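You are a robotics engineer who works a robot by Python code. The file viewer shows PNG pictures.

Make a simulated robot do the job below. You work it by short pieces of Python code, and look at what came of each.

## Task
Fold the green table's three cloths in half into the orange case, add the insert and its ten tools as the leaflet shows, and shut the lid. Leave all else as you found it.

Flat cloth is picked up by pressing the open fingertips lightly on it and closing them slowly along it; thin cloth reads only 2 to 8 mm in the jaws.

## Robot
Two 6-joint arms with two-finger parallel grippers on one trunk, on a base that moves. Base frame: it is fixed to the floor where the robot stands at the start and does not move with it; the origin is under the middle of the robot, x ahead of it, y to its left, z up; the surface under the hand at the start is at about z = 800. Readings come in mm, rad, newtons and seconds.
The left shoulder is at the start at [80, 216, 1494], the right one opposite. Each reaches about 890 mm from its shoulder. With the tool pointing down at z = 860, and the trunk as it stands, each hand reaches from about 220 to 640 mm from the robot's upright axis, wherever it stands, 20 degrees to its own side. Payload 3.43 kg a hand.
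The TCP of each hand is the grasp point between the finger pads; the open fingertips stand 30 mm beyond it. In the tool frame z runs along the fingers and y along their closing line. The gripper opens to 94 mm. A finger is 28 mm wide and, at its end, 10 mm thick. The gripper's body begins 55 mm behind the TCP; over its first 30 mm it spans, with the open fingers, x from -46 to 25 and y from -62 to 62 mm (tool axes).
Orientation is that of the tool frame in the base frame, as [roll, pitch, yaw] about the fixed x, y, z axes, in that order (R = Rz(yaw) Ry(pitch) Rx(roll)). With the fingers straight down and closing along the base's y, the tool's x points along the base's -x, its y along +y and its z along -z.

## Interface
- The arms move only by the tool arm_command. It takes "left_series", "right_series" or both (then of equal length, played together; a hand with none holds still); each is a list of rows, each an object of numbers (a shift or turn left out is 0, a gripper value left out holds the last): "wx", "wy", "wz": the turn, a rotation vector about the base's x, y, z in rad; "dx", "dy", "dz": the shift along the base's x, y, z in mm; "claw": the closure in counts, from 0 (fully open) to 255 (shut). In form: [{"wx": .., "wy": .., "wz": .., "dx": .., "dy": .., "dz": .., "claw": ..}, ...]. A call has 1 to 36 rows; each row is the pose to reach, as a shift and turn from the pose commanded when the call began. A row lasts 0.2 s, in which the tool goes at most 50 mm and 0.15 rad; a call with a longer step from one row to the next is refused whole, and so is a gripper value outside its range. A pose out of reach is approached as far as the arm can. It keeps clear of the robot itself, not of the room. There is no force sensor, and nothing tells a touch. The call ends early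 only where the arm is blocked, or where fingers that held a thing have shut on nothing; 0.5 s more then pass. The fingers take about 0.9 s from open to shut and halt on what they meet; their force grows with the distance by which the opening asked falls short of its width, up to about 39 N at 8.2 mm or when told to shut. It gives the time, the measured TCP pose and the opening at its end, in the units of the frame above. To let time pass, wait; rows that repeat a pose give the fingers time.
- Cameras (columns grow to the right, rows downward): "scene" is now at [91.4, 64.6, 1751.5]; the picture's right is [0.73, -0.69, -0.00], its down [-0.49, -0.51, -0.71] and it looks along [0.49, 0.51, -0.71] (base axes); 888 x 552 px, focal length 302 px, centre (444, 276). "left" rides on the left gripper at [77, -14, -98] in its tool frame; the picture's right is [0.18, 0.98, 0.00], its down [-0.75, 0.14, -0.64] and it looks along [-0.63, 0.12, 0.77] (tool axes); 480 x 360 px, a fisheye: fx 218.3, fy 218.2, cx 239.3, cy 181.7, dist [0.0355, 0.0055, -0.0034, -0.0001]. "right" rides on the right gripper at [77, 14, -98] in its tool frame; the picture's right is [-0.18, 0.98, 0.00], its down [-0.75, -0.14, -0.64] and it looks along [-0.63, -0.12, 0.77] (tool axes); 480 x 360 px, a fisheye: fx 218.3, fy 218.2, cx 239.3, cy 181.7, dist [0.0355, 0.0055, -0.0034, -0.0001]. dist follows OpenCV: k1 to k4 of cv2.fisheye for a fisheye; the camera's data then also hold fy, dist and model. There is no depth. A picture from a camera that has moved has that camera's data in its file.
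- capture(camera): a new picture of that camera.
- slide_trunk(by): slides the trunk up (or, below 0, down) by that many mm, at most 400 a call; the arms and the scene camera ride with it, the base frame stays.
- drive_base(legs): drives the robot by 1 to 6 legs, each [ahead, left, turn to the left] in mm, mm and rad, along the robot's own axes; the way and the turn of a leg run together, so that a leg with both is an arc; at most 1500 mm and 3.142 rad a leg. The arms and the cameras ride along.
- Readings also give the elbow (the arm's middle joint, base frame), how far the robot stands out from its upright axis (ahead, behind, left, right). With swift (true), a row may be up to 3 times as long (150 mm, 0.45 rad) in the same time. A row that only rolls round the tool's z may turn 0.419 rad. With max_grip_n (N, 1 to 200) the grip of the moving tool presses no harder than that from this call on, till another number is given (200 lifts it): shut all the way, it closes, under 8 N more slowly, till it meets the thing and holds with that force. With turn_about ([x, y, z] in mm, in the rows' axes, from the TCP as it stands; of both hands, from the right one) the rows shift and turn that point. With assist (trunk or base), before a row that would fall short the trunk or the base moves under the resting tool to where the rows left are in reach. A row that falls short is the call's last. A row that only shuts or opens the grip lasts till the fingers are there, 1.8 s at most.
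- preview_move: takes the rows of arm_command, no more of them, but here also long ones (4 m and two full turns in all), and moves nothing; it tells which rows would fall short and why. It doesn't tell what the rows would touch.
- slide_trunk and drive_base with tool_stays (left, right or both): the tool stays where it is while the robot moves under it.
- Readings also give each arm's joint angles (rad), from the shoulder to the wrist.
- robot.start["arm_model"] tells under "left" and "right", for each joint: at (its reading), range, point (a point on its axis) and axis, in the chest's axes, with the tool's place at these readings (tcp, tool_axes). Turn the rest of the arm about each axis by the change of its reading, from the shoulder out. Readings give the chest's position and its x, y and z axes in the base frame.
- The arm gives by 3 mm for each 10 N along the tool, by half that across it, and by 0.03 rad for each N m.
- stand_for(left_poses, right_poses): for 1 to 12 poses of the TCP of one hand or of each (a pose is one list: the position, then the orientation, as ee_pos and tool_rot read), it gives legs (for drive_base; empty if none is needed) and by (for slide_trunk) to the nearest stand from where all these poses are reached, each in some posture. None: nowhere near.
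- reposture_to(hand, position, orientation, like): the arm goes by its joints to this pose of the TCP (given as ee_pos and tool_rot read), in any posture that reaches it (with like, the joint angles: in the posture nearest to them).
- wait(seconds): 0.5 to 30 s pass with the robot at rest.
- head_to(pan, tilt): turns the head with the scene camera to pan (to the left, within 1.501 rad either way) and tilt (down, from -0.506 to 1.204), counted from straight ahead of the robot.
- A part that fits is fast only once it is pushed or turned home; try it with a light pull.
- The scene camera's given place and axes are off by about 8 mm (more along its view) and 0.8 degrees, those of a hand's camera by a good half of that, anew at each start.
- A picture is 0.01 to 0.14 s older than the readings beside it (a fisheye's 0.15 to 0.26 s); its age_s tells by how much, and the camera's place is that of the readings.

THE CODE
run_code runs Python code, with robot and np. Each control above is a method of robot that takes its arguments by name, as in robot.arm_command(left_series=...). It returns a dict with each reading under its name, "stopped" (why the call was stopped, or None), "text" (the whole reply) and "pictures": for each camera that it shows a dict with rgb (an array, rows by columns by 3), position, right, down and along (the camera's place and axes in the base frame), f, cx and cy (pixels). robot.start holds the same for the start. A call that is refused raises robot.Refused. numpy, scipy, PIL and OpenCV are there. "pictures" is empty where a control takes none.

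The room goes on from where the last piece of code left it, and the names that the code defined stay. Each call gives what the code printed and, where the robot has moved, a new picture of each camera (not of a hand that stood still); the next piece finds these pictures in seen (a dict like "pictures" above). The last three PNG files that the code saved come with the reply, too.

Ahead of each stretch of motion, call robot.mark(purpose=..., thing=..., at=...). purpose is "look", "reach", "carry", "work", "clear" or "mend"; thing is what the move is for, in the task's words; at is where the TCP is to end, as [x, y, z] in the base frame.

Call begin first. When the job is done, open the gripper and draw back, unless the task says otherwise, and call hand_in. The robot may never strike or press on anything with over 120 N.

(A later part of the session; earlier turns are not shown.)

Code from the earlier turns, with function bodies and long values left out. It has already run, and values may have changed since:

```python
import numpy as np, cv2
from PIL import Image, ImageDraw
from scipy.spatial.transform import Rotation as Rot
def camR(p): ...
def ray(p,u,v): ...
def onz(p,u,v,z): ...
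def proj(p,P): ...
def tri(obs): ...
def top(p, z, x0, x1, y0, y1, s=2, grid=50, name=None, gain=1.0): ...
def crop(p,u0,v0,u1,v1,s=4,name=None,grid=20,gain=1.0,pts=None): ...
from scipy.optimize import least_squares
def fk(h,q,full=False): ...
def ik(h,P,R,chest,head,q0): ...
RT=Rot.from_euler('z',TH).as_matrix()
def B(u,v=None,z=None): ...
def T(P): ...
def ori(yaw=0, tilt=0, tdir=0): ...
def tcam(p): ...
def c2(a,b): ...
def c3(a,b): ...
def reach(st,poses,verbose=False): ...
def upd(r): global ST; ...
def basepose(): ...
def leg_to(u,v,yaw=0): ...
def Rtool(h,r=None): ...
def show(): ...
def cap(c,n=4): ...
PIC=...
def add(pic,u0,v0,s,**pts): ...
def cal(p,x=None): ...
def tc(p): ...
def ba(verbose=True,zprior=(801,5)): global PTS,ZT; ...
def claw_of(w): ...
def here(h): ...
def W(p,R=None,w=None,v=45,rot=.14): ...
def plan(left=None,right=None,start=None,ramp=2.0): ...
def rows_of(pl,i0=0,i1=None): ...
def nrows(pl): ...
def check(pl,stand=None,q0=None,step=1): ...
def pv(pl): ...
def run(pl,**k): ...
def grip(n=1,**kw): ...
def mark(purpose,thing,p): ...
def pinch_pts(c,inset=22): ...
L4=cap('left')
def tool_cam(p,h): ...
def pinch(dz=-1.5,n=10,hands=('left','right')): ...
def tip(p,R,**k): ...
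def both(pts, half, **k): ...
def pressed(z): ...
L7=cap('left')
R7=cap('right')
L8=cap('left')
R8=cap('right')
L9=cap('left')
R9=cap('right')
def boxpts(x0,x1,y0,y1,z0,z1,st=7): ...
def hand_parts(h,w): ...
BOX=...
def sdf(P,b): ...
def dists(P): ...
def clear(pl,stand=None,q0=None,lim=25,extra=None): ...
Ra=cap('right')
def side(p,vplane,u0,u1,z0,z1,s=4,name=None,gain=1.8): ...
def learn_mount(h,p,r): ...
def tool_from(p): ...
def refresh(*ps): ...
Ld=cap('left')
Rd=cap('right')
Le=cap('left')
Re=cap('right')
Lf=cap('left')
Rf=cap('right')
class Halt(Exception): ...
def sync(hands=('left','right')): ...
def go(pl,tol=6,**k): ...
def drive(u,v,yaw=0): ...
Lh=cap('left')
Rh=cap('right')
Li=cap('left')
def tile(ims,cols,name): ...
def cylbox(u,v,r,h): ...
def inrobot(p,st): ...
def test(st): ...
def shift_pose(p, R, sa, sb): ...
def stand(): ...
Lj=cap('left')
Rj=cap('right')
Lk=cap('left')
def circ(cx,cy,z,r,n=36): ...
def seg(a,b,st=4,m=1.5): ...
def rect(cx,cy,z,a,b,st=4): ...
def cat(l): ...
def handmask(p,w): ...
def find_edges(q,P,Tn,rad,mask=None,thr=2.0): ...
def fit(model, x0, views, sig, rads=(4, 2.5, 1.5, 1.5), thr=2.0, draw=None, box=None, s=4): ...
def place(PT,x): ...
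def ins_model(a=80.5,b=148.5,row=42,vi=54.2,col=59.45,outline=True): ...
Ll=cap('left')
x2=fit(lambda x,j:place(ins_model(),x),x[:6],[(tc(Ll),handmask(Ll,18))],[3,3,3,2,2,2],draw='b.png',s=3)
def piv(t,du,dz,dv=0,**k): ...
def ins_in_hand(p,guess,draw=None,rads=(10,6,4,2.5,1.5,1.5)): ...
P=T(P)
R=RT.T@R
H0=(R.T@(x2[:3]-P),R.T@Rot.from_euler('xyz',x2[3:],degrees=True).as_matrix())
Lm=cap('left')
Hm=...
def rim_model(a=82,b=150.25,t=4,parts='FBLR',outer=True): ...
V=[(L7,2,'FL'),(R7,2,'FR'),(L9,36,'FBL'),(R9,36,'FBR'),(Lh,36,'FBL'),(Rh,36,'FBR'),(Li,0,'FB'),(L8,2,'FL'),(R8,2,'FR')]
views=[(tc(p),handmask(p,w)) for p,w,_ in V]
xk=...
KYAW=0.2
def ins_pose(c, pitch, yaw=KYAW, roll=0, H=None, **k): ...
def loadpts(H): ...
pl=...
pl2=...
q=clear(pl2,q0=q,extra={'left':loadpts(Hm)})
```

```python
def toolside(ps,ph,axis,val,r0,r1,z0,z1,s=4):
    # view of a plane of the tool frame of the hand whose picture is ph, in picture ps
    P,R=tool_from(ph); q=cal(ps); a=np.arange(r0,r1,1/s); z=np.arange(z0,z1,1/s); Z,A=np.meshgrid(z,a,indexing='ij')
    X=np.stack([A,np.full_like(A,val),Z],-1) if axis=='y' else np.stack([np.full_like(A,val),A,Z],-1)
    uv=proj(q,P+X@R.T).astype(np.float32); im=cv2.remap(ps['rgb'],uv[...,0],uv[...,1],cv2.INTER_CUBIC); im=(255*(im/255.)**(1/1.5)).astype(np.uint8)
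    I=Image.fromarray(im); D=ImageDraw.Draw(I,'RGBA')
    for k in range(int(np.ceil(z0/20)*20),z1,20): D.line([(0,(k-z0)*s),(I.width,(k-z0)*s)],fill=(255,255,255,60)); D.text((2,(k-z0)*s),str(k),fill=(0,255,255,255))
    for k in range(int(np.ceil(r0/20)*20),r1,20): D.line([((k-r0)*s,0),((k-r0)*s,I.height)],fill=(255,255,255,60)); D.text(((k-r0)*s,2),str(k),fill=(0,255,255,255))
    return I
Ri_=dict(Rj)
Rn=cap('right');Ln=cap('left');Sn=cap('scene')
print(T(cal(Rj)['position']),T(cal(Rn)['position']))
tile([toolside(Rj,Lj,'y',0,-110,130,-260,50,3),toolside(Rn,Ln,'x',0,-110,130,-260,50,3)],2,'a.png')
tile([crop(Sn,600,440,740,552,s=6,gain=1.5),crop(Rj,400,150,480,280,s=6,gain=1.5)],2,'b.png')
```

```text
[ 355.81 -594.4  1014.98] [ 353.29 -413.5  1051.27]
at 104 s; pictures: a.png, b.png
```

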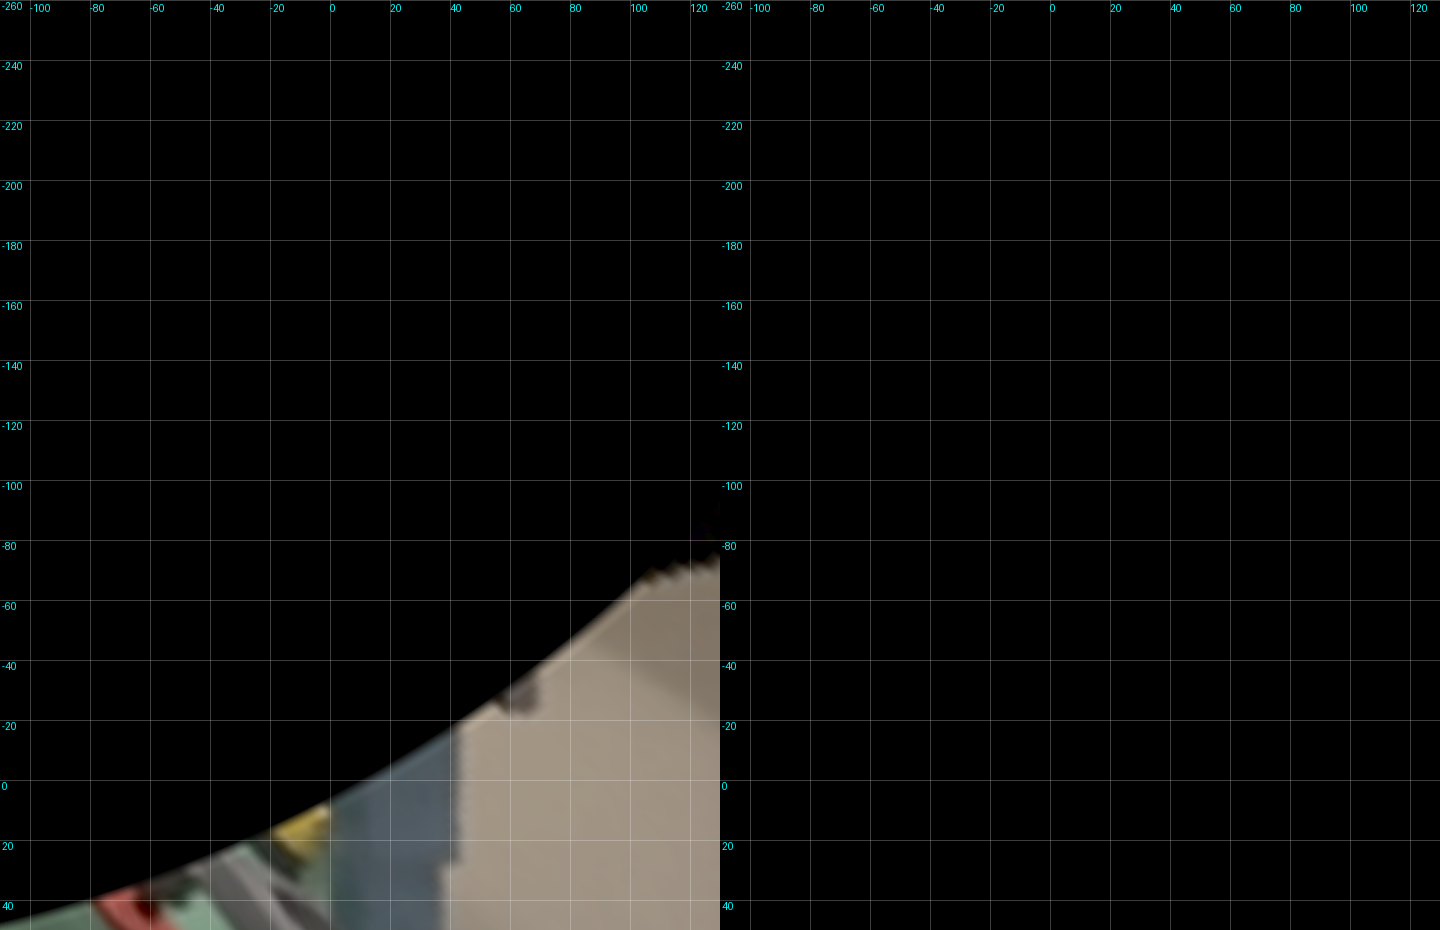

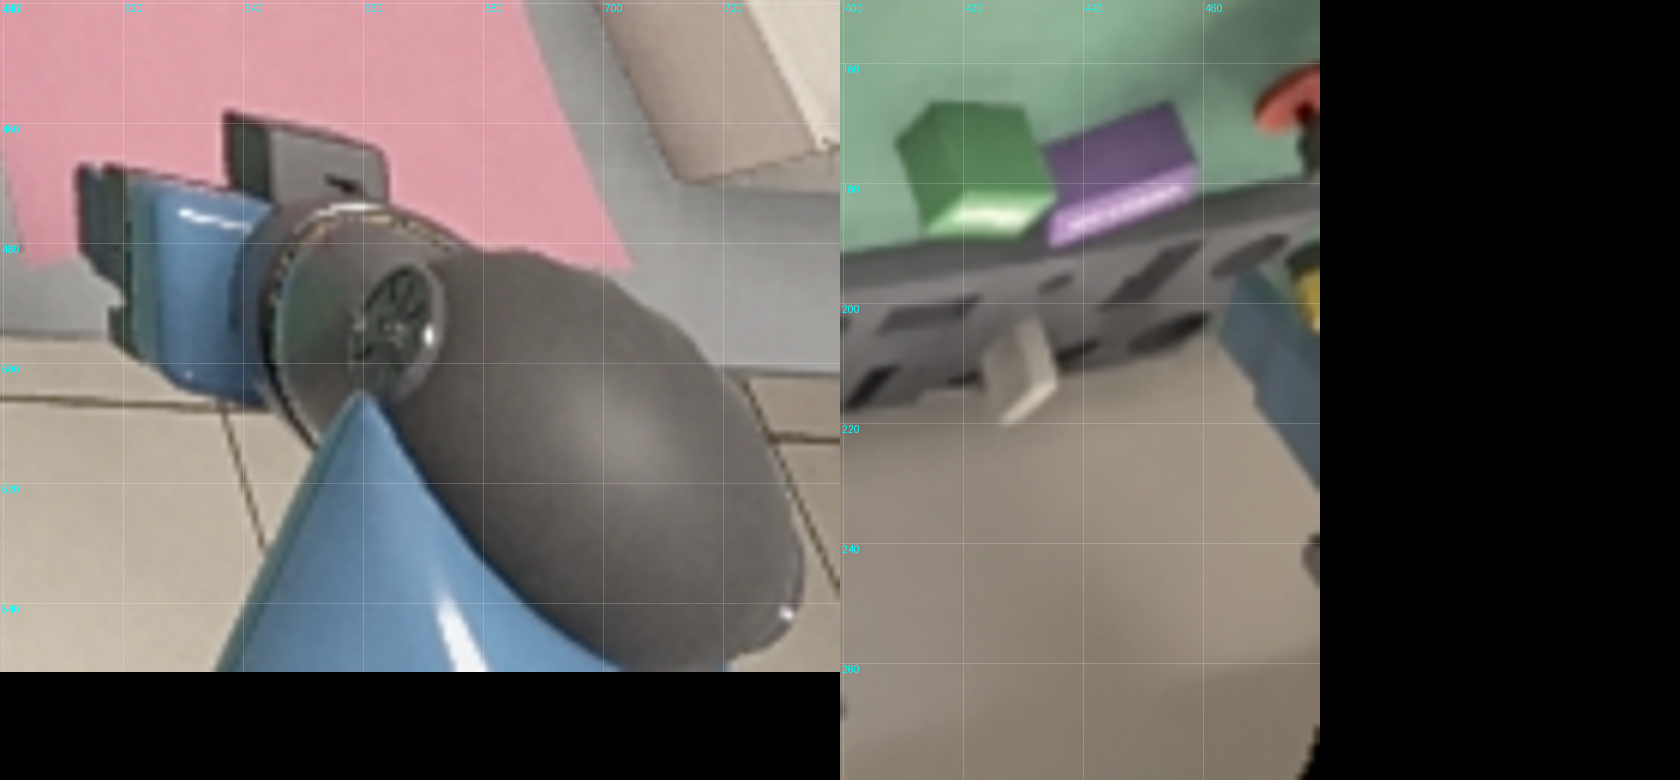

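```python
P,R=tool_from(Rn); q=cal(Sn)
def f(x):
    X=np.array([[x[0],x[1],x[2]],[x[0],-x[1],x[2]],[x[0],x[1],x[3]]])
    return (proj(q,P+X@R.T)-(np.array([(272,118),(384,150),(226,110)])/6+[600-.5,440-.5])).ravel()
s=least_squares(f,[-46,15,-110,-80]); print(s.x,s.fun)
src7=open('h7.py').read().replace("boxpts(-60,40,-62,62,-135,-85)]","boxpts(-40,35,-62,62,-135,-85),boxpts(-52,-30,-20,20,-125,-85,5)]")
keep=dict(BOX); exec(src7); BOX.update(keep); open('h7.py','w').write(src7)
BOX.update(front=((762.3,766.2),(150.3,458.1),(800,896.5)),back=((930.4,934.3),(150.3,458.1),(800,896.5)),caseL=((762.3,934.3),(454.1,458.1),(800,896.5)),caseR=((762.3,934.3),(150.3,154.3),(800,896.5)))
refresh(Ln); xm,Hm=ins_in_hand(Ln,Hm,rads=(3,2,1.5)); print(Hm[0])
pl=plan(left=[W([668,55,992],ori(-68,6)),W([730,195,993],ori(-30,4)),W([795,292,996],ori(-4,0),v=35),ins_pose([848.3,304.2,941],18,KYAW,v=22)])
q=clear(pl,extra={'left':loadpts(Hm)},lim=30)
print(robot.preview_move(**rows_of(pl))['text'])
```

```text
[-45.93  14.56 -96.64 -65.24] [-0.26  0.95  0.11 -0.55  0.15 -0.41]
fit [631.18   4.08 937.02   1.14 -19.88 -90.08] n [382] med [0.21]
[-6.83 -1.34 37.89]
left rows 16 ik err 0.0 at 10 qmin [ 0.19 -0.32  1.51 -0.02 -2.01 -1.22] qmax [ 1.    0.39  2.32  0.03 -1.93 -0.48]
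   near: {('load', 'front'): (12.6, 14), ('load', 'caseL'): (11.4, 15), ('load', 'caseR'): (11.3, 15), ('load', 'lid'): (18.4, 15)}
every row is in reach
at 104 s; pictures: scene
```

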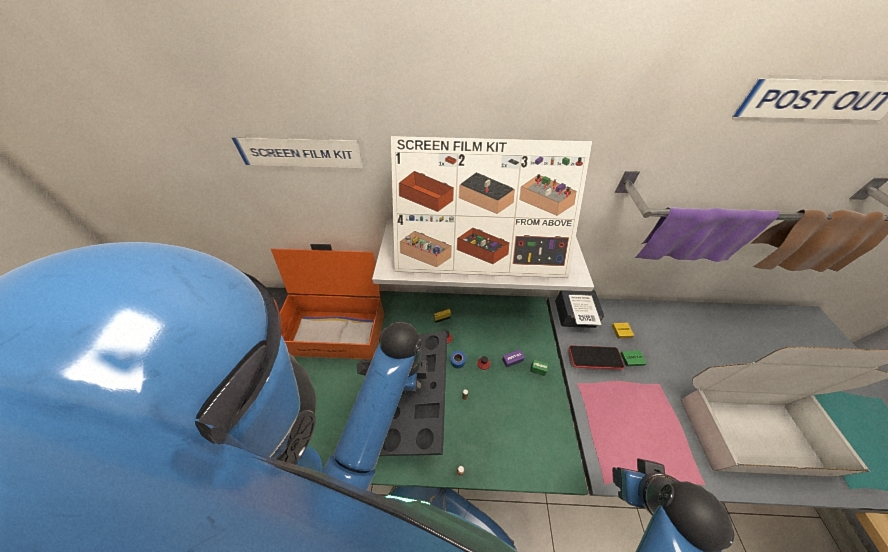

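```python
pl=plan(left=[W([668,55,992],ori(-68,7)),W([730,195,993],ori(-30,6)),W([795,292,996],ori(-4,2),v=35),ins_pose([848.3,304.2,939],18,KYAW,v=22)])
q=clear(pl,extra={'left':loadpts(Hm)},lim=30)
go(pl)
Lo=cap('left');So=cap('scene')
xo,Ho=ins_in_hand(Lo,Hm,rads=(4,2,1.5)); print(Ho[0],np.degrees(Rot.from_matrix(Ho[1]@Hm[1].T).as_rotvec()))
crop(Lo,0,0,480,280,s=3,name='a.png',gain=1.4)
```

```text
left rows 16 ik err 0.0 at 14 qmin [ 0.19 -0.32  1.5  -0.02 -1.98 -1.22] qmax [ 1.01  0.39  2.32  0.04 -1.91 -0.48]
   near: {('load', 'front'): (10.7, 14), ('load', 'caseL'): (9.4, 15), ('load', 'caseR'): (9.3, 15), ('load', 'lid'): (17.9, 15)}
t 107.2 stopped None stand [ 239.41  -66.71 1445.  ] yaw -29.04 head [0.548, 0.852]
left [838.93 305.27 985.3 ] x [-1.    0.    0.03] z [-0.03 -0.   -1.  ] w 18.0 q [0.984, 0.393, 0.0, 1.504, -0.012, -1.923, -0.485]
right [ 447.43 -455.26  988.7 ] x [-0.94  0.13 -0.32] z [ 0.3  -0.17 -0.94] w 40.1 q [0.103, -0.337, 0.0, 2.311, 0.035, -1.627, -0.447]
fit [845.01 303.02 947.32  -0.2  -18.12  -0.  ] n [378] med [0.2]
[-6.76 -1.31 37.95] [ 0.06 -0.09  0.01]
at 107 s; pictures: scene, left, a.png
```

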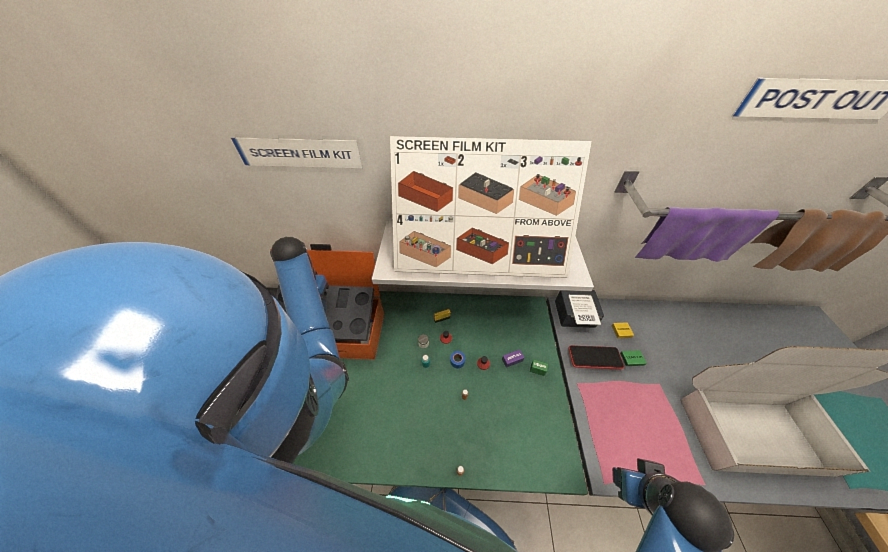

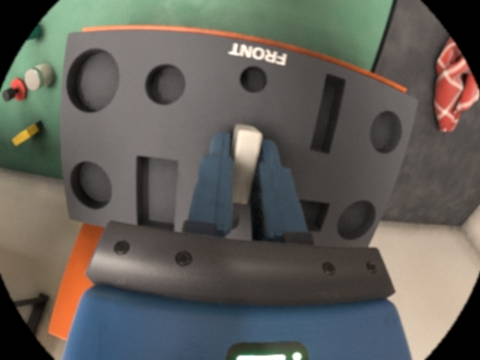

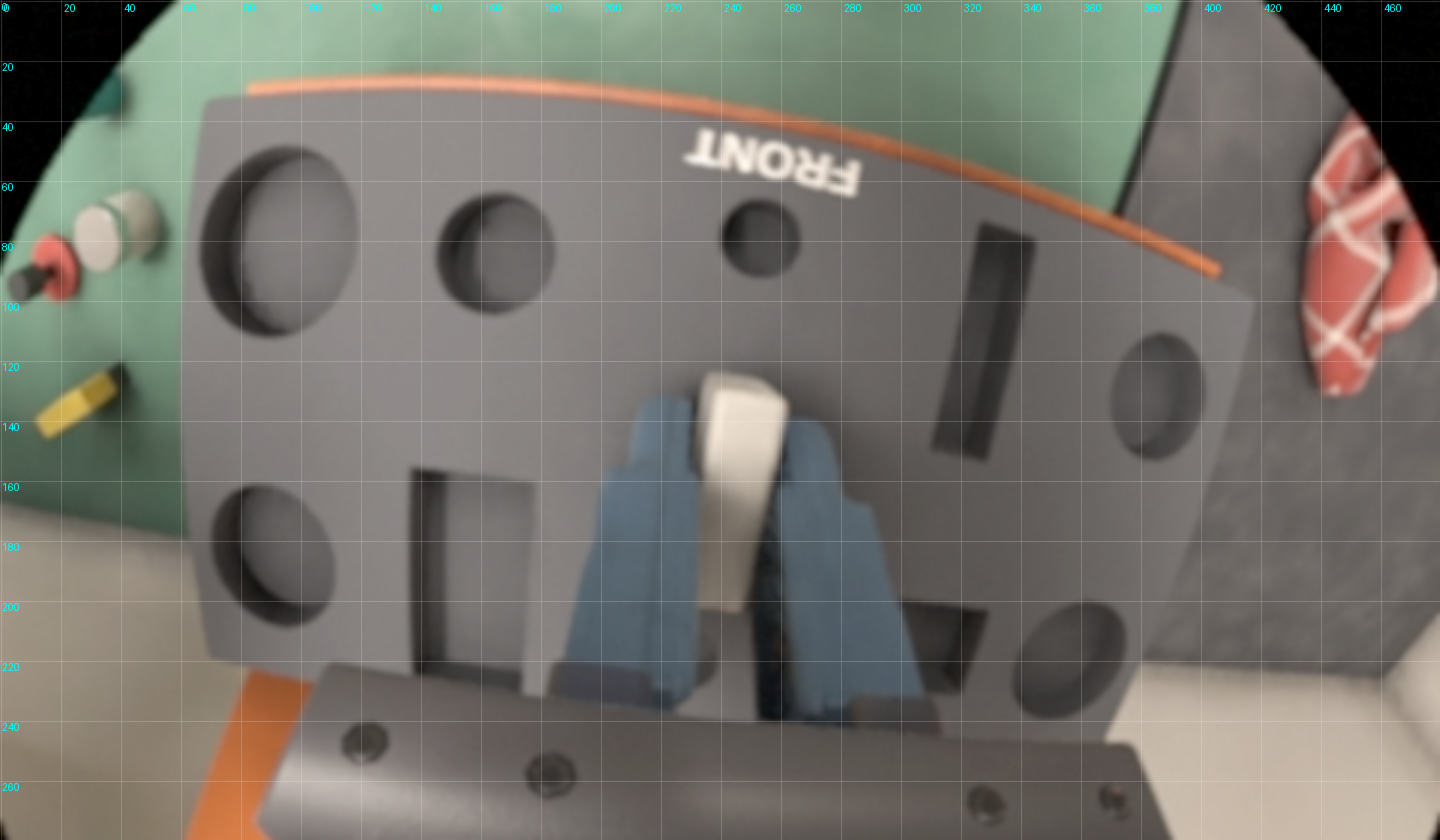

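```python
qo=tc(Lo)
tile([top(qo,896.3,750,785,435,475,s=14,grid=5,gain=1.3),top(qo,896.3,750,785,133,173,s=14,grid=5,gain=1.3)],2,'a.png')
def fm(x,j):
    l=[seg((-85.95,-150,0),(-85.95,150,0),80,4),seg((-85.95,x[6],0),(-83,x[6],0),4,.8),seg((-85.95,-x[6],0),(-83,-x[6],0),4,.8)]
    return place(cat(l),x)
xr=fit(fm,[848.3,304.2,896.3,0,0,.2,153.8],[(qo,None)],[3,3,.01,.01,.01,1,2],rads=(2,1.5,1),draw='b.png',s=3)
Ri=Rot.from_euler('xyz',xo[3:],degrees=True).as_matrix(); print('insert centre',xo[:3]-Ri@[0,0,8.75],'front bottom edge',xo[:3]+Ri@[-80.6,0,-17.5],'front top',xo[:3]+Ri@[-80.6,0,0])
P,R=tool_from(Lo); print(T(P),here('left'))
```

```text
fit [850.76 303.32 896.3   -0.    -0.     0.37 153.27] n [88] med [0.07]
insert centre [847.73 302.99 939.  ] front bottom edge [773.85 302.96 905.62] front top [768.4  303.02 922.25]
[839.39 304.43 985.46] [838.93 305.27 985.3 ]
at 107 s; pictures: a.png, b.png
```

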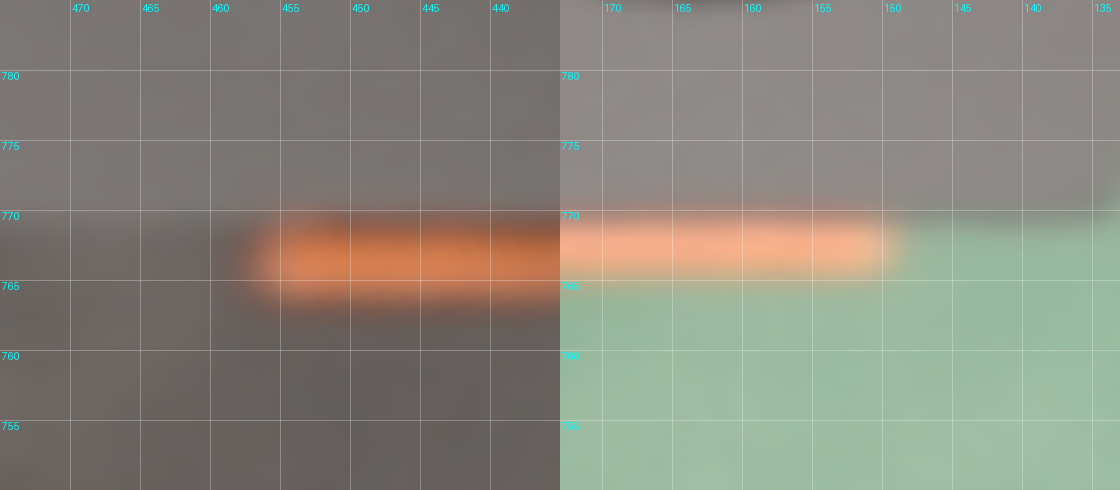

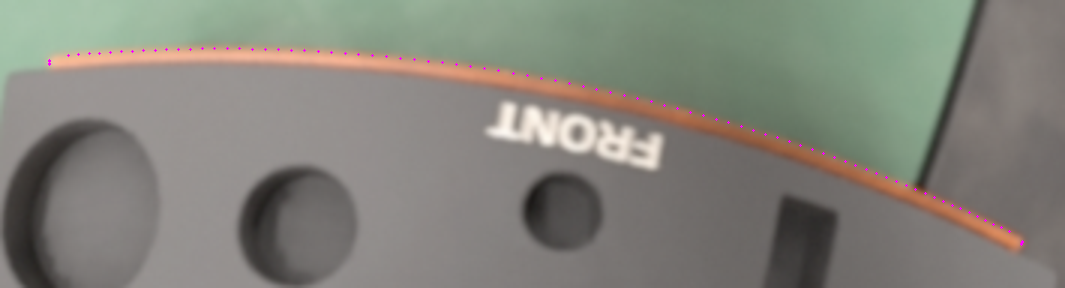

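```python
refresh(Lo); Hm=Ho; KYAW=.35; cu,cv=850.6,303.4
pl=plan(left=[ins_pose([cu,cv,930],18,KYAW,v=8),ins_pose([cu,cv,905],18,KYAW,v=12),ins_pose([cu,cv,882],16,KYAW,v=10),ins_pose([cu,cv,866],10,KYAW,v=9,rot=.06),ins_pose([cu,cv,853],4,KYAW,v=8,rot=.06)])
q=clear(pl,lim=25)
go(pl)
Lp=cap('left');Sp=cap('scene')
xp,Hp=ins_in_hand(Lp,Hm,rads=(6,4,2,1.5)); print(Hp[0],np.degrees(Rot.from_matrix(Hp[1]@Hm[1].T).as_rotvec()))
crop(Lp,0,0,480,280,s=3,name='a.png',gain=1.4)
```

```text
left rows 12 ik err 0.0 at 4 qmin [ 0.93  0.39  0.9  -0.11 -1.92 -0.48] qmax [ 0.98  0.58  1.5  -0.01 -1.73 -0.42]
   near: {('body', 'lid'): (19.4, 11)}
t 110.6 stopped None stand [ 239.34  -66.9  1445.  ] yaw -29.05 head [0.548, 0.852]
left [854.33 305.39 900.3 ] x [-0.96 -0.    0.27] z [-0.27 -0.   -0.96] w 18.0 q [0.93, 0.583, 0.0, 0.901, -0.11, -1.731, -0.422]
right [ 447.37 -455.44  988.7 ] x [-0.94  0.13 -0.32] z [ 0.3  -0.17 -0.94] w 40.1 q [0.103, -0.337, 0.0, 2.311, 0.035, -1.627, -0.447]
fit [851.18 303.26 862.01   0.04  -4.41   0.43] n [368] med [0.2]
[-6.88 -1.34 38.08] [-0.04 -0.19 -0.02]
at 111 s; pictures: scene, left, a.png
```

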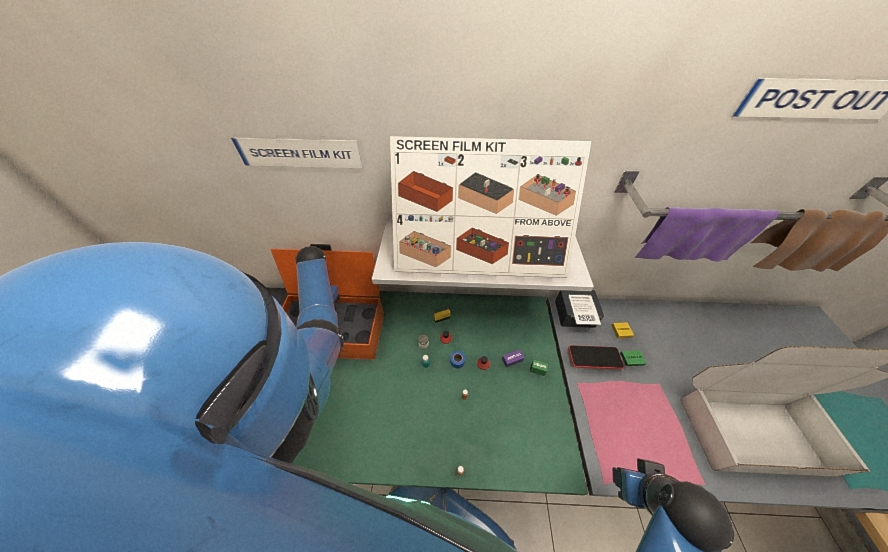

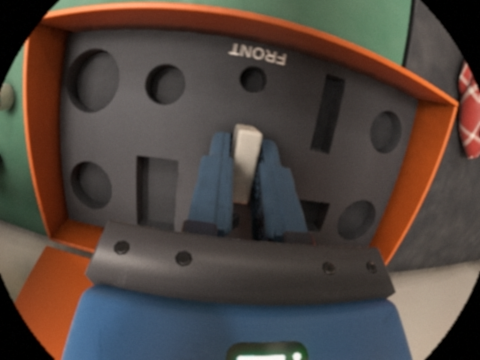

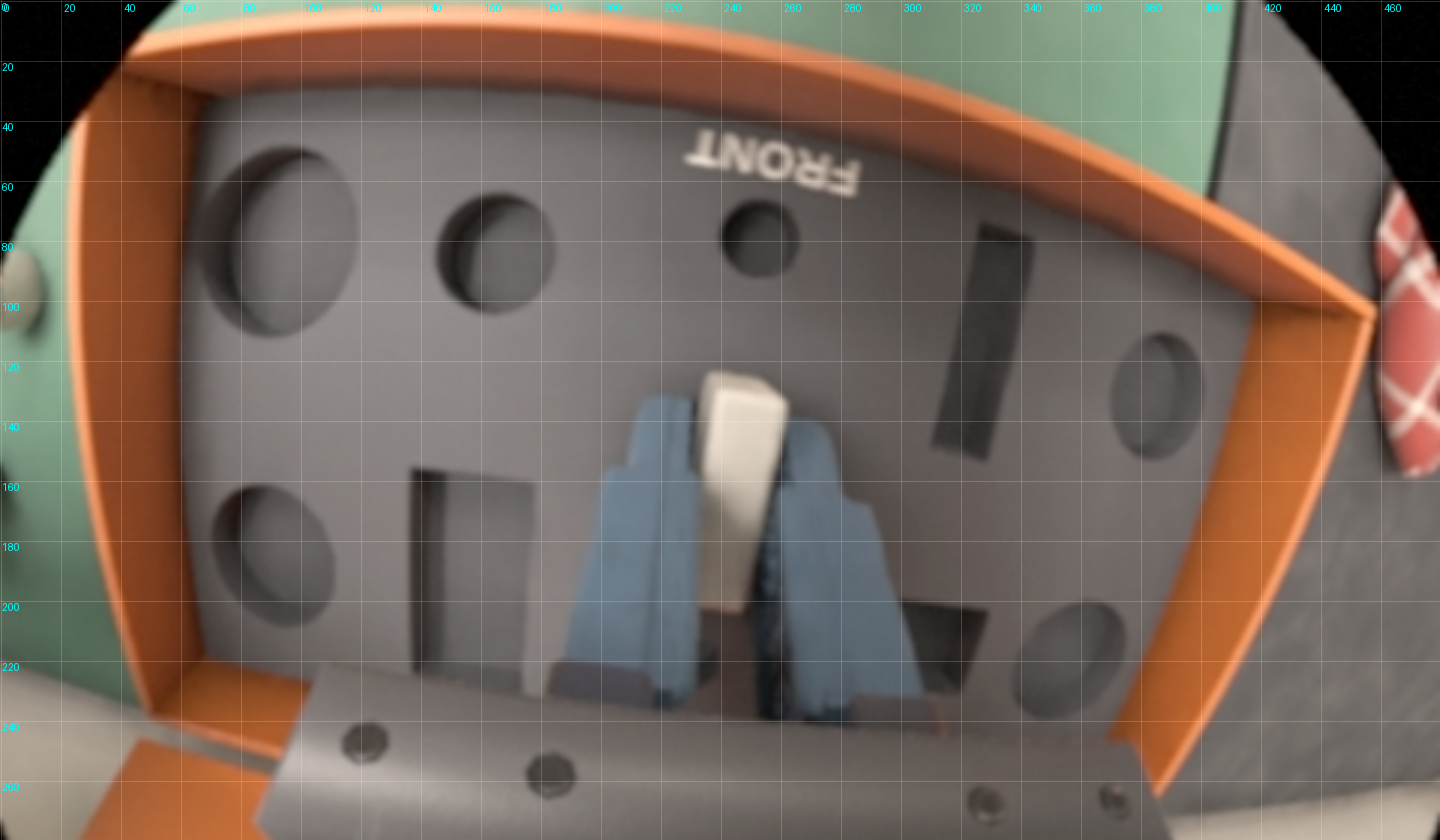

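```python
xk2=fit(lambda x,j:place(rim_model(82.07,149.83,3.86),x),[850.7,303.3,896.3,0,0,.3],[(tc(Lp),handmask(Lp,18))],[2,2,2,.5,.5,.5],rads=(2,1.5,1),thr=3)
refresh(Lp); Hm=Hp
pl=plan(left=[ins_pose([xk2[0],xk2[1],844.8],0.3,xk2[5],v=5,rot=.04)])
q=clear(pl,lim=25)
go(pl)
Lq=cap('left')
xq,Hq=ins_in_hand(Lq,Hm,rads=(4,2,1.5)); print(Hq[0],np.degrees(Rot.from_matrix(Hq[1]@Hm[1].T).as_rotvec()))
xk3=fit(lambda x,j:place(rim_model(82.07,149.83,3.86),x),xk2,[(tc(Lq),handmask(Lq,18))],[2,2,2,.5,.5,.5],rads=(2,1.5,1),thr=3)
```

```text
fit [850.32 303.2  896.48   0.03  -0.17   0.28] n [198] med [0.28]
left rows 4 ik err 0.0 at 2 qmin [ 0.92  0.59  0.7  -0.13 -1.73 -0.42] qmax [ 0.93  0.67  0.88 -0.11 -1.69 -0.4 ]
   near: {('body', 'lid'): (6.7, 3), ('wrist', 'lid'): (7.7, 3), ('forearm', 'lid'): (8.7, 3)}
t 111.7 stopped None stand [ 238.45  -67.33 1445.1 ] yaw -29.05 head [0.548, 0.85]
left [856.15 306.02 893.  ] x [-0.94 -0.01  0.34] z [-0.34 -0.   -0.94] w 18.0 q [0.92, 0.674, 0.0, 0.696, -0.134, -1.689, -0.4]
right [ 446.83 -455.78  988.6 ] x [-0.94  0.13 -0.32] z [ 0.3  -0.17 -0.94] w 40.1 q [0.103, -0.337, 0.0, 2.311, 0.035, -1.625, -0.447]
fit [849.79 303.7  855.36   0.07   0.17   0.51] n [369] med [0.19]
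[-6.56 -1.36 38.  ] [0.02 0.44 0.06]
fit [849.59 302.94 896.17   0.     0.13   0.37] n [190] med [0.27]
at 112 s; pictures: scene, left
```

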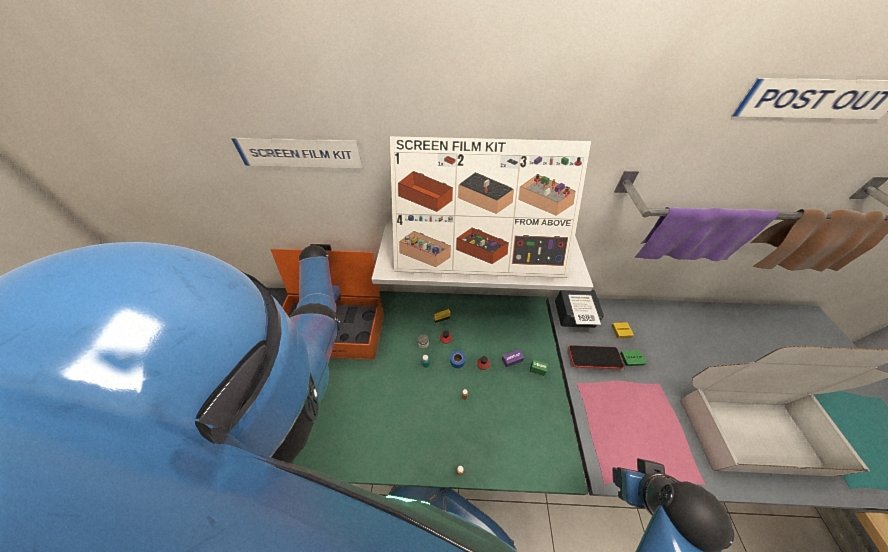

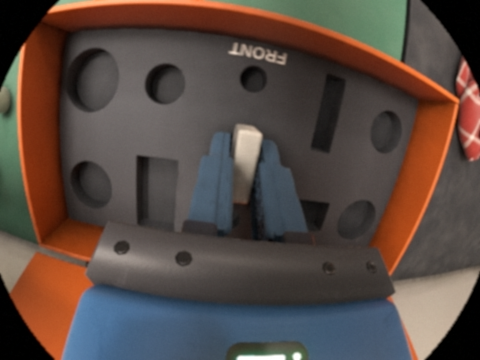

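```python
tile([toolside(Lq,Lq,'x',14,-50,50,-70,40,6),toolside(L4,L4,'x',16,-55,55,-70,40,6)],2,'a.png')
def around(p,c,z,r=45,s=5,gain=1.4): return top(tc(p),z,c[0]-r,c[0]+r,c[1]-r,c[1]+r,s=s,grid=10,gain=gain)
tile([around(Lj,(780,-283),827.5),around(Lj,(751,-358),835),around(Lj,(768,-111),827.6),around(Lj,(764,-192),835),around(Lj,(825,1),831),around(Lj,(755,-13),846.4)],3,'b.png')
tile([crop(Lk,0,85,70,230,s=7,gain=1.4),crop(Lm,400,40,480,130,s=7,gain=1.4),crop(Le,335,100,480,260,s=6,gain=1.4)],3,'c.png')
```

```text
at 112 s; pictures: a.png, b.png
```

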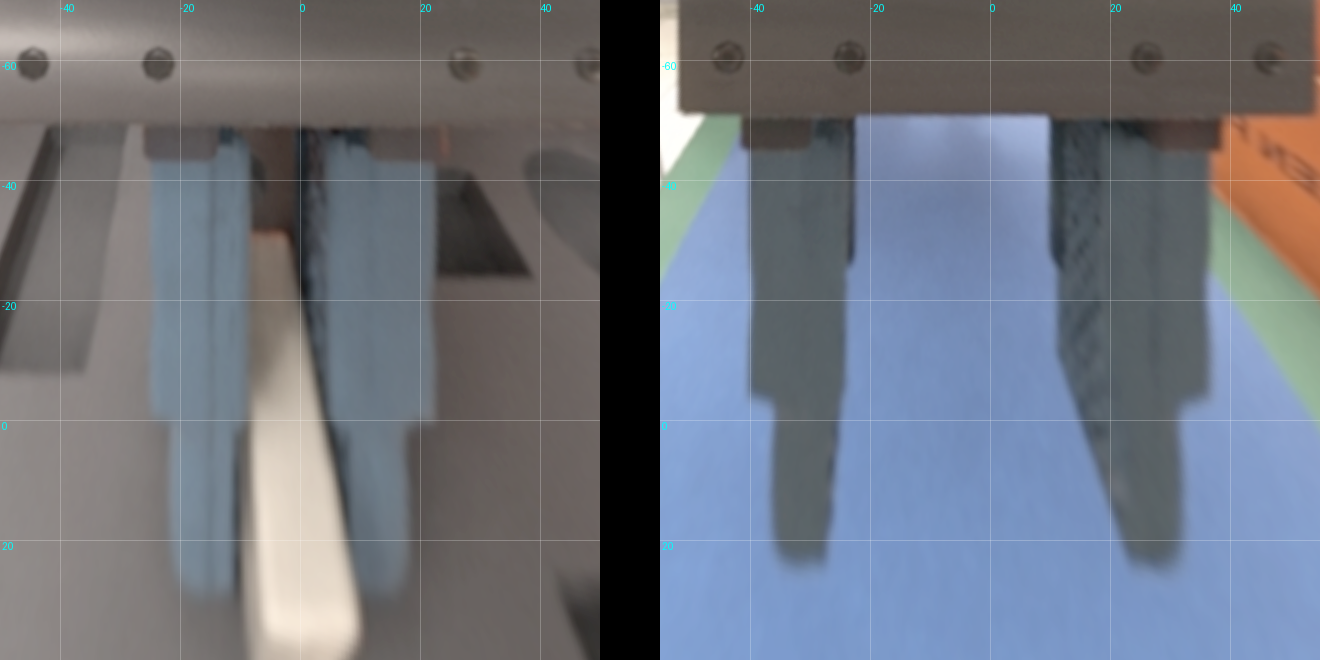

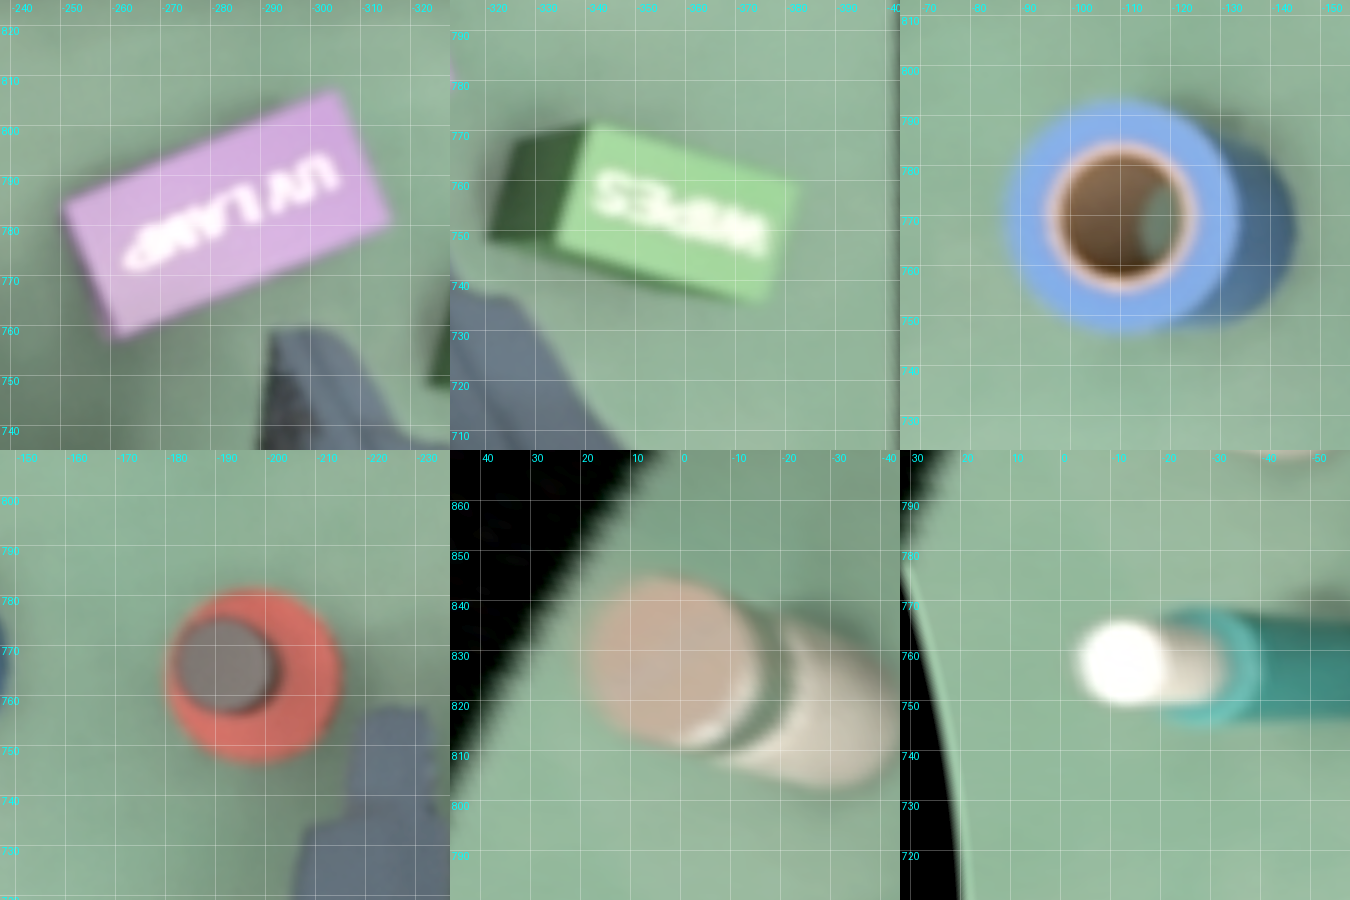

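```python
src10=open('h10.py').read().replace("def find_edges(q,P,Tn,rad,mask=None,thr=2.0):","def find_edges(q,P,Tn,vis=None,rad=2,mask=None,thr=2.0):").replace("find_edges(q,*model(x,j),rad,m,thr)","find_edges(q,*model(x,j),rad=rad,mask=m,thr=thr)").replace("    return uv+off[:,None]*n,n,ok","    if vis is not None: ok&=vis\n    return uv+off[:,None]*n,n,ok")
open('h10.py','w').write(src10); exec(src10)
src11='''
def cyl_model(x,cyls,o,hole=None):
    # x: u,v,z of the base, roll,pitch,yaw; cyls: (r,z0,z1); o: camera place
    R=Rot.from_euler('xyz',x[3:6],degrees=True).as_matrix(); c=R.T@(o-x[:3]); l=[]
    for i,(r,z0,z1) in enumerate(cyls):
        l.append(circ(0,0,z1,r,28))
        if i==0 or cyls[i-1][0]<r: l.append(circ(0,0,z0,r,28))
        d=np.hypot(c[0],c[1]); a0=np.arctan2(c[1],c[0]); da=np.arccos(min(1,r/d))
        for s in (1,-1):
            e=r*np.array([np.cos(a0+s*da),np.sin(a0+s*da)]); l.append(seg([*e,z0],[*e,z1],max(3,int(cyls0n(i))),.8))
    if hole: l.append(circ(0,0,cyls[-1][2],hole,24))
    P,Tn=cat(l); D=c-P; D/=np.linalg.norm(D,axis=1)[:,None]; Q=P[:,None,:]+np.linspace(.8,70,60)[None,:,None]*D[:,None,:]
    vis=np.ones(len(P),bool)
    for r,z0,z1 in cyls: vis&=~((np.hypot(Q[...,0],Q[...,1])<r-.15)&(Q[...,2]>z0+.1)&(Q[...,2]<z1-.1)).any(1)
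    return P@R.T+x[:3],Tn@R.T,vis
def cyls0n(i): return 7 if i==0 else 4
def box_model(x,a,b,h,o):
    R=Rot.from_euler('xyz',x[3:6],degrees=True).as_matrix(); c=R.T@(o-x[:3])
    P,Tn=cat([rect(0,0,h,a,b,12),rect(0,0,0,a,b,12)]+[seg((i*a,j*b,0),(i*a,j*b,h),7) for i in (1,-1) for j in (1,-1)])
    D=c-P; D/=np.linalg.norm(D,axis=1)[:,None]; Q=P[:,None,:]+np.linspace(.8,70,60)[None,:,None]*D[:,None,:]
    vis=~((np.abs(Q[...,0])<a-.1)&(np.abs(Q[...,1])<b-.1)&(Q[...,2]>.1)&(Q[...,2]<h-.1)).any(1)
    return P@R.T+x[:3],Tn@R.T,vis
def shape(kind,x,d,o):
    x=np.asarray(x,float)
    if kind in('purple','green','yellow'): return box_model(x,d[0],d[1],d[2],o)
    if kind in('vial','teal'): return cyl_model(x,[(d[0],0,d[1]),(d[2],d[1],d[3])],o)
    if kind=='cup': return cyl_model(x,[(d[0],0,d[1]),(d[2],d[4],d[3])],o)
    if kind=='jar': return cyl_model(x,[(d[0],0,d[1])],o)
    if kind=='tape': return cyl_model(x,[(d[0],0,d[1])],o,hole=d[2])
def kind(n): return n.rstrip('12')
def dimfit(n,x0,d0,pics,name=None):
    views=[(tc(p),handmask(p,w)) for p,w in pics]; nd=len(d0); k=kind(n)
    def m(x,j): return shape(k,[x[0]+x[3+nd+2*j],x[1]+x[4+nd+2*j],800,0,0,x[2]],x[3:3+nd],views[j][0]['position'])
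    x=fit(m,np.r_[x0,d0,np.zeros(2*len(pics))],views,np.r_[4,4,4 if k in('purple','green','yellow') else .01,[1.5]*nd,[1.2]*(2*len(pics))],rads=(3,2,1.5,1.2),thr=3,draw=name,s=5)
    return x[:3],x[3:3+nd]
'''
open('h11.py','w').write(src11); exec(src11)
TP={};DIM={}
TP['purple'],DIM['purple']=dimfit('purple',[780.5,-283.5,-67],[29.5,14.5,27.5],[(Lj,39),(Ld,50),(Rf,2)],'a.png')
TP['green'],DIM['green']=dimfit('green',[751.5,-358.5,74],[21.7,12.5,35],[(Lj,39),(Rd,50),(Re,2)],'b.png')
TP['cup2'],DIM['cup']=dimfit('cup2',[764,-191.6,0],[19.7,4,9.5,35,18],[(Lj,39),(Ld,50),(Rf,2),(Le,2)],'c.png')
```

```text
fit [ 781.33 -283.88  -67.21   29.82   14.73   26.85    1.16    0.33   -0.29   -1.67   -0.5     0.6 ] n [68, 69, 79] med [0.1, 0.25, 0.14]
fit [ 752.44 -358.2    73.88   21.87   12.66   35.14    0.88   -0.15   -0.53    0.09   -0.14    0.08] n [77, 90, 91] med [0.12, 0.16, 0.19]
fit [ 765.8  -192.26   -0.     19.91    4.89    9.8    34.22   18.      0.62    1.29   -0.44   -1.18   -0.51    1.12    0.52   -2.07] n [88, 85, 85, 84] med [0.22, 0.11, 0.11, 0.23]
at 112 s; pictures: a.png, b.png, c.png
```

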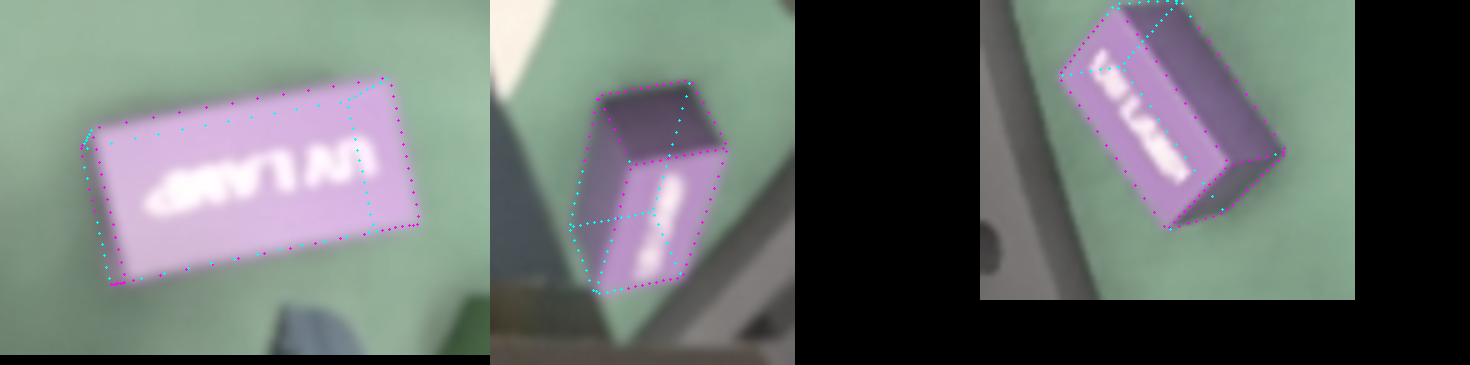

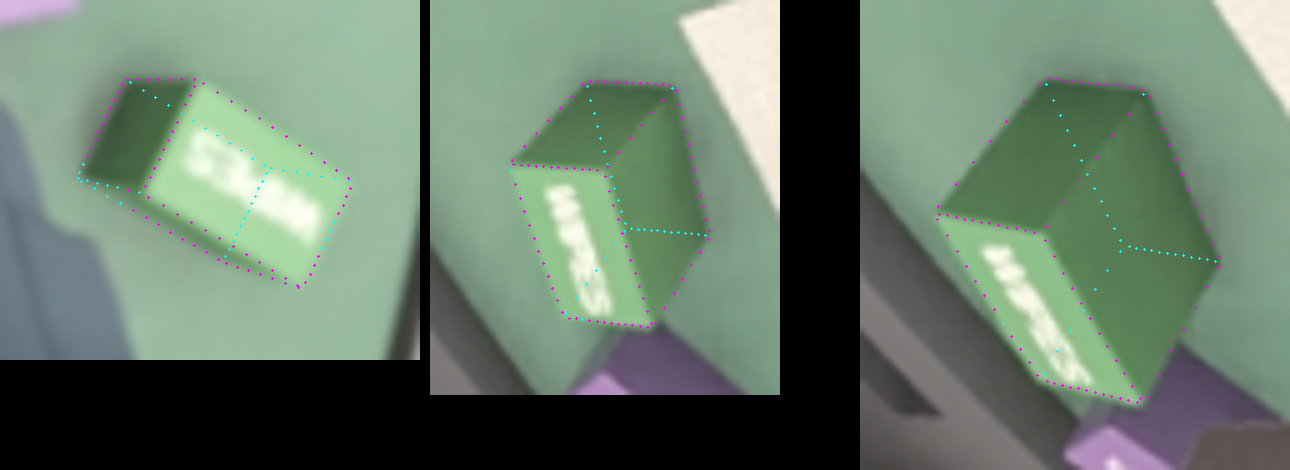

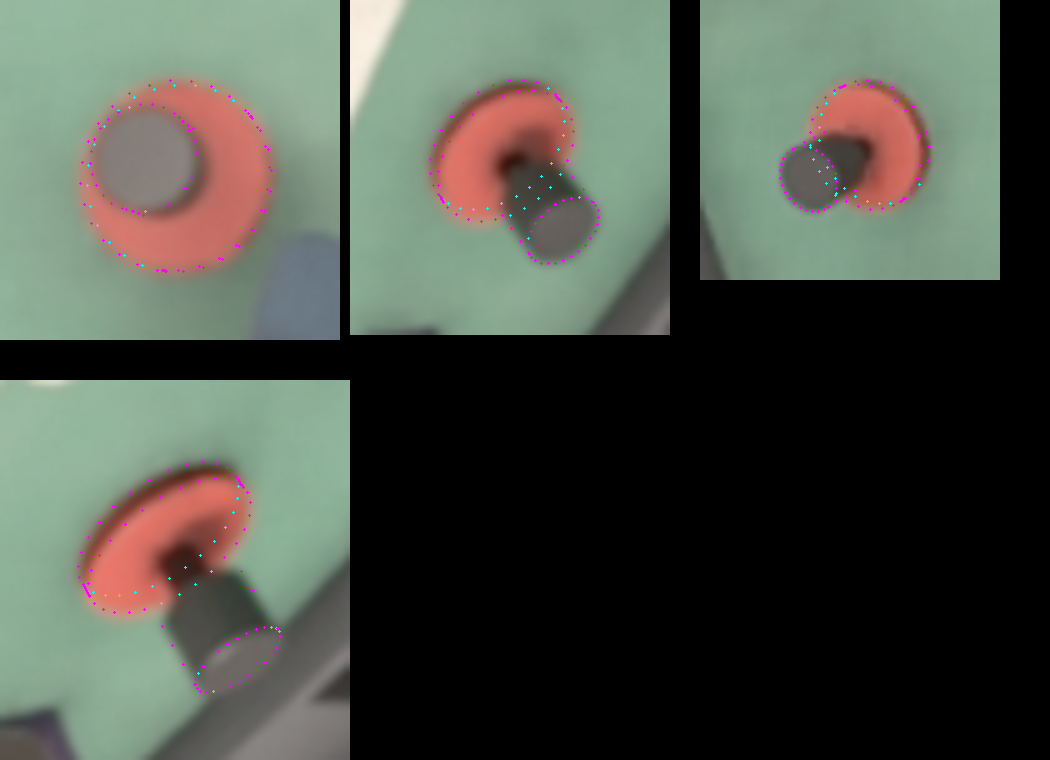

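```python
TP['tape'],DIM['tape']=dimfit('tape',[768,-111,0],[22.8,27.5,12.3],[(Lj,39),(Ld,50),(Rf,2),(Ra,2)])
TP['vial2'],DIM['vial']=dimfit('vial2',[659,-133,0],[7.5,30,6.5,43],[(Lj,39),(Ld,50),(Le,2),(Ra,2)],'a.png')
TP['vial1'],_=dimfit('vial1',[473,-122,0],[7.5,30,6.5,43],[(Rf,2),(Ld,50),(Le,2),(Ra,2)])
TP['teal'],DIM['teal']=dimfit('teal',[755,-13,0],[12,33,8,46.4],[(Lj,39),(Lf,2),(PIC['R2'],94)])
TP['jar'],DIM['jar']=dimfit('jar',[825,1,0],[16.7,31],[(Lj,39),(Lf,2),(Rf,2),(Lo,18)],'b.png')
TP['cup1'],_=dimfit('cup1',[847,-71,0],DIM['cup'],[(Lj,39),(Lk,39),(Lm,18)])
TP['yellow'],DIM['yellow']=dimfit('yellow',[922,-55,-68],[27.2,6.7,35],[(Lm,18),(Lo,18),(Lf,2),(Rf,2)],'c.png')
print(TP);print(DIM)
```

```text
fit [ 769.58 -110.33   -0.     23.03   27.4    12.23    0.24    0.25   -0.44   -1.52   -0.44    0.89    0.91   -0.02] n [76, 76, 78, 80] med [0.13, 0.19, 0.16, 0.19]
fit [ 660.12 -133.34    0.      7.78   29.91    6.56   42.86    0.83    1.09   -0.62   -0.76   -0.     -1.24   -0.03    0.78] n [62, 70, 80, 82] med [0.22, 0.27, 0.16, 0.26]
fit [ 472.37 -122.15    0.      7.72   30.15    6.5    42.95   -0.2     1.45    0.55   -1.05    0.16   -1.26   -0.57    0.93] n [79, 77, 63, 83] med [0.18, 0.35, 0.29, 0.23]
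fit [756.43 -13.06  -0.    12.68  31.55   8.13  45.36   1.12   1.51   0.2   -0.23  -2.26  -4.09] n [83, 83, 84] med [0.2, 0.17, 0.19]
fit [828.48   2.34  -0.    16.82  29.49  -0.39   0.76  -1.43  -1.26   0.87   1.97   1.03  -4.94] n [35, 54, 52, 56] med [0.29, 0.36, 0.37, 0.32]
fit [850.04 -69.29   0.    19.96   4.78   9.75  33.96  18.     0.4   -0.4   -0.32   0.28   0.15   0.25] n [81, 86, 84] med [0.11, 0.15, 0.1]
fit [926.15 -52.92 -66.91  28.41   7.52  37.88  -0.11   1.03   0.62  -5.43  -0.8   -2.6    0.51   1.01] n [37, 94, 89, 94] med [0.2, 0.15, 0.17, 0.19]
{'purple': array([ 781.33, -283.88,  -67.21]), 'green': array([ 752.44, -358.2 ,   73.88]), 'cup2': array([ 765.8 , -192.26,   -0.  ]), 'tape': array([ 769.58, -110.33,   -0.  ]), 'vial2': array([ 660.12, -133.34,    0.  ]), 'vial1': array([ 472.37, -122.15,    0.  ]), 'teal': array([756.43, -13.06,  -0.  ]), 'jar': array([828.48,   2.34,  -0.  ]), 'cup1': array([850.04, -69.29,   0.  ]), 'yellow': array([926.15, -52.92, -66.91])}
{'purple': array([29.82, 14.73, 26.85]), 'green': array([21.87, 12.66, 35.14]), 'cup': array([19.91,  4.89,  9.8 , 34.22, 18.  ]), 'tape': array([23.03, 27.4 , 12.23]), 'vial': array([ 7.78, 29.91,  6.56, 42.86]), 'teal': array([12.68, 31.55,  8.13, 45.36]), 'jar': array([16.82, 29.49]), 'yellow': array([28.41,  7.52, 37.88])}
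at 112 s; pictures: a.png, b.png, c.png
```

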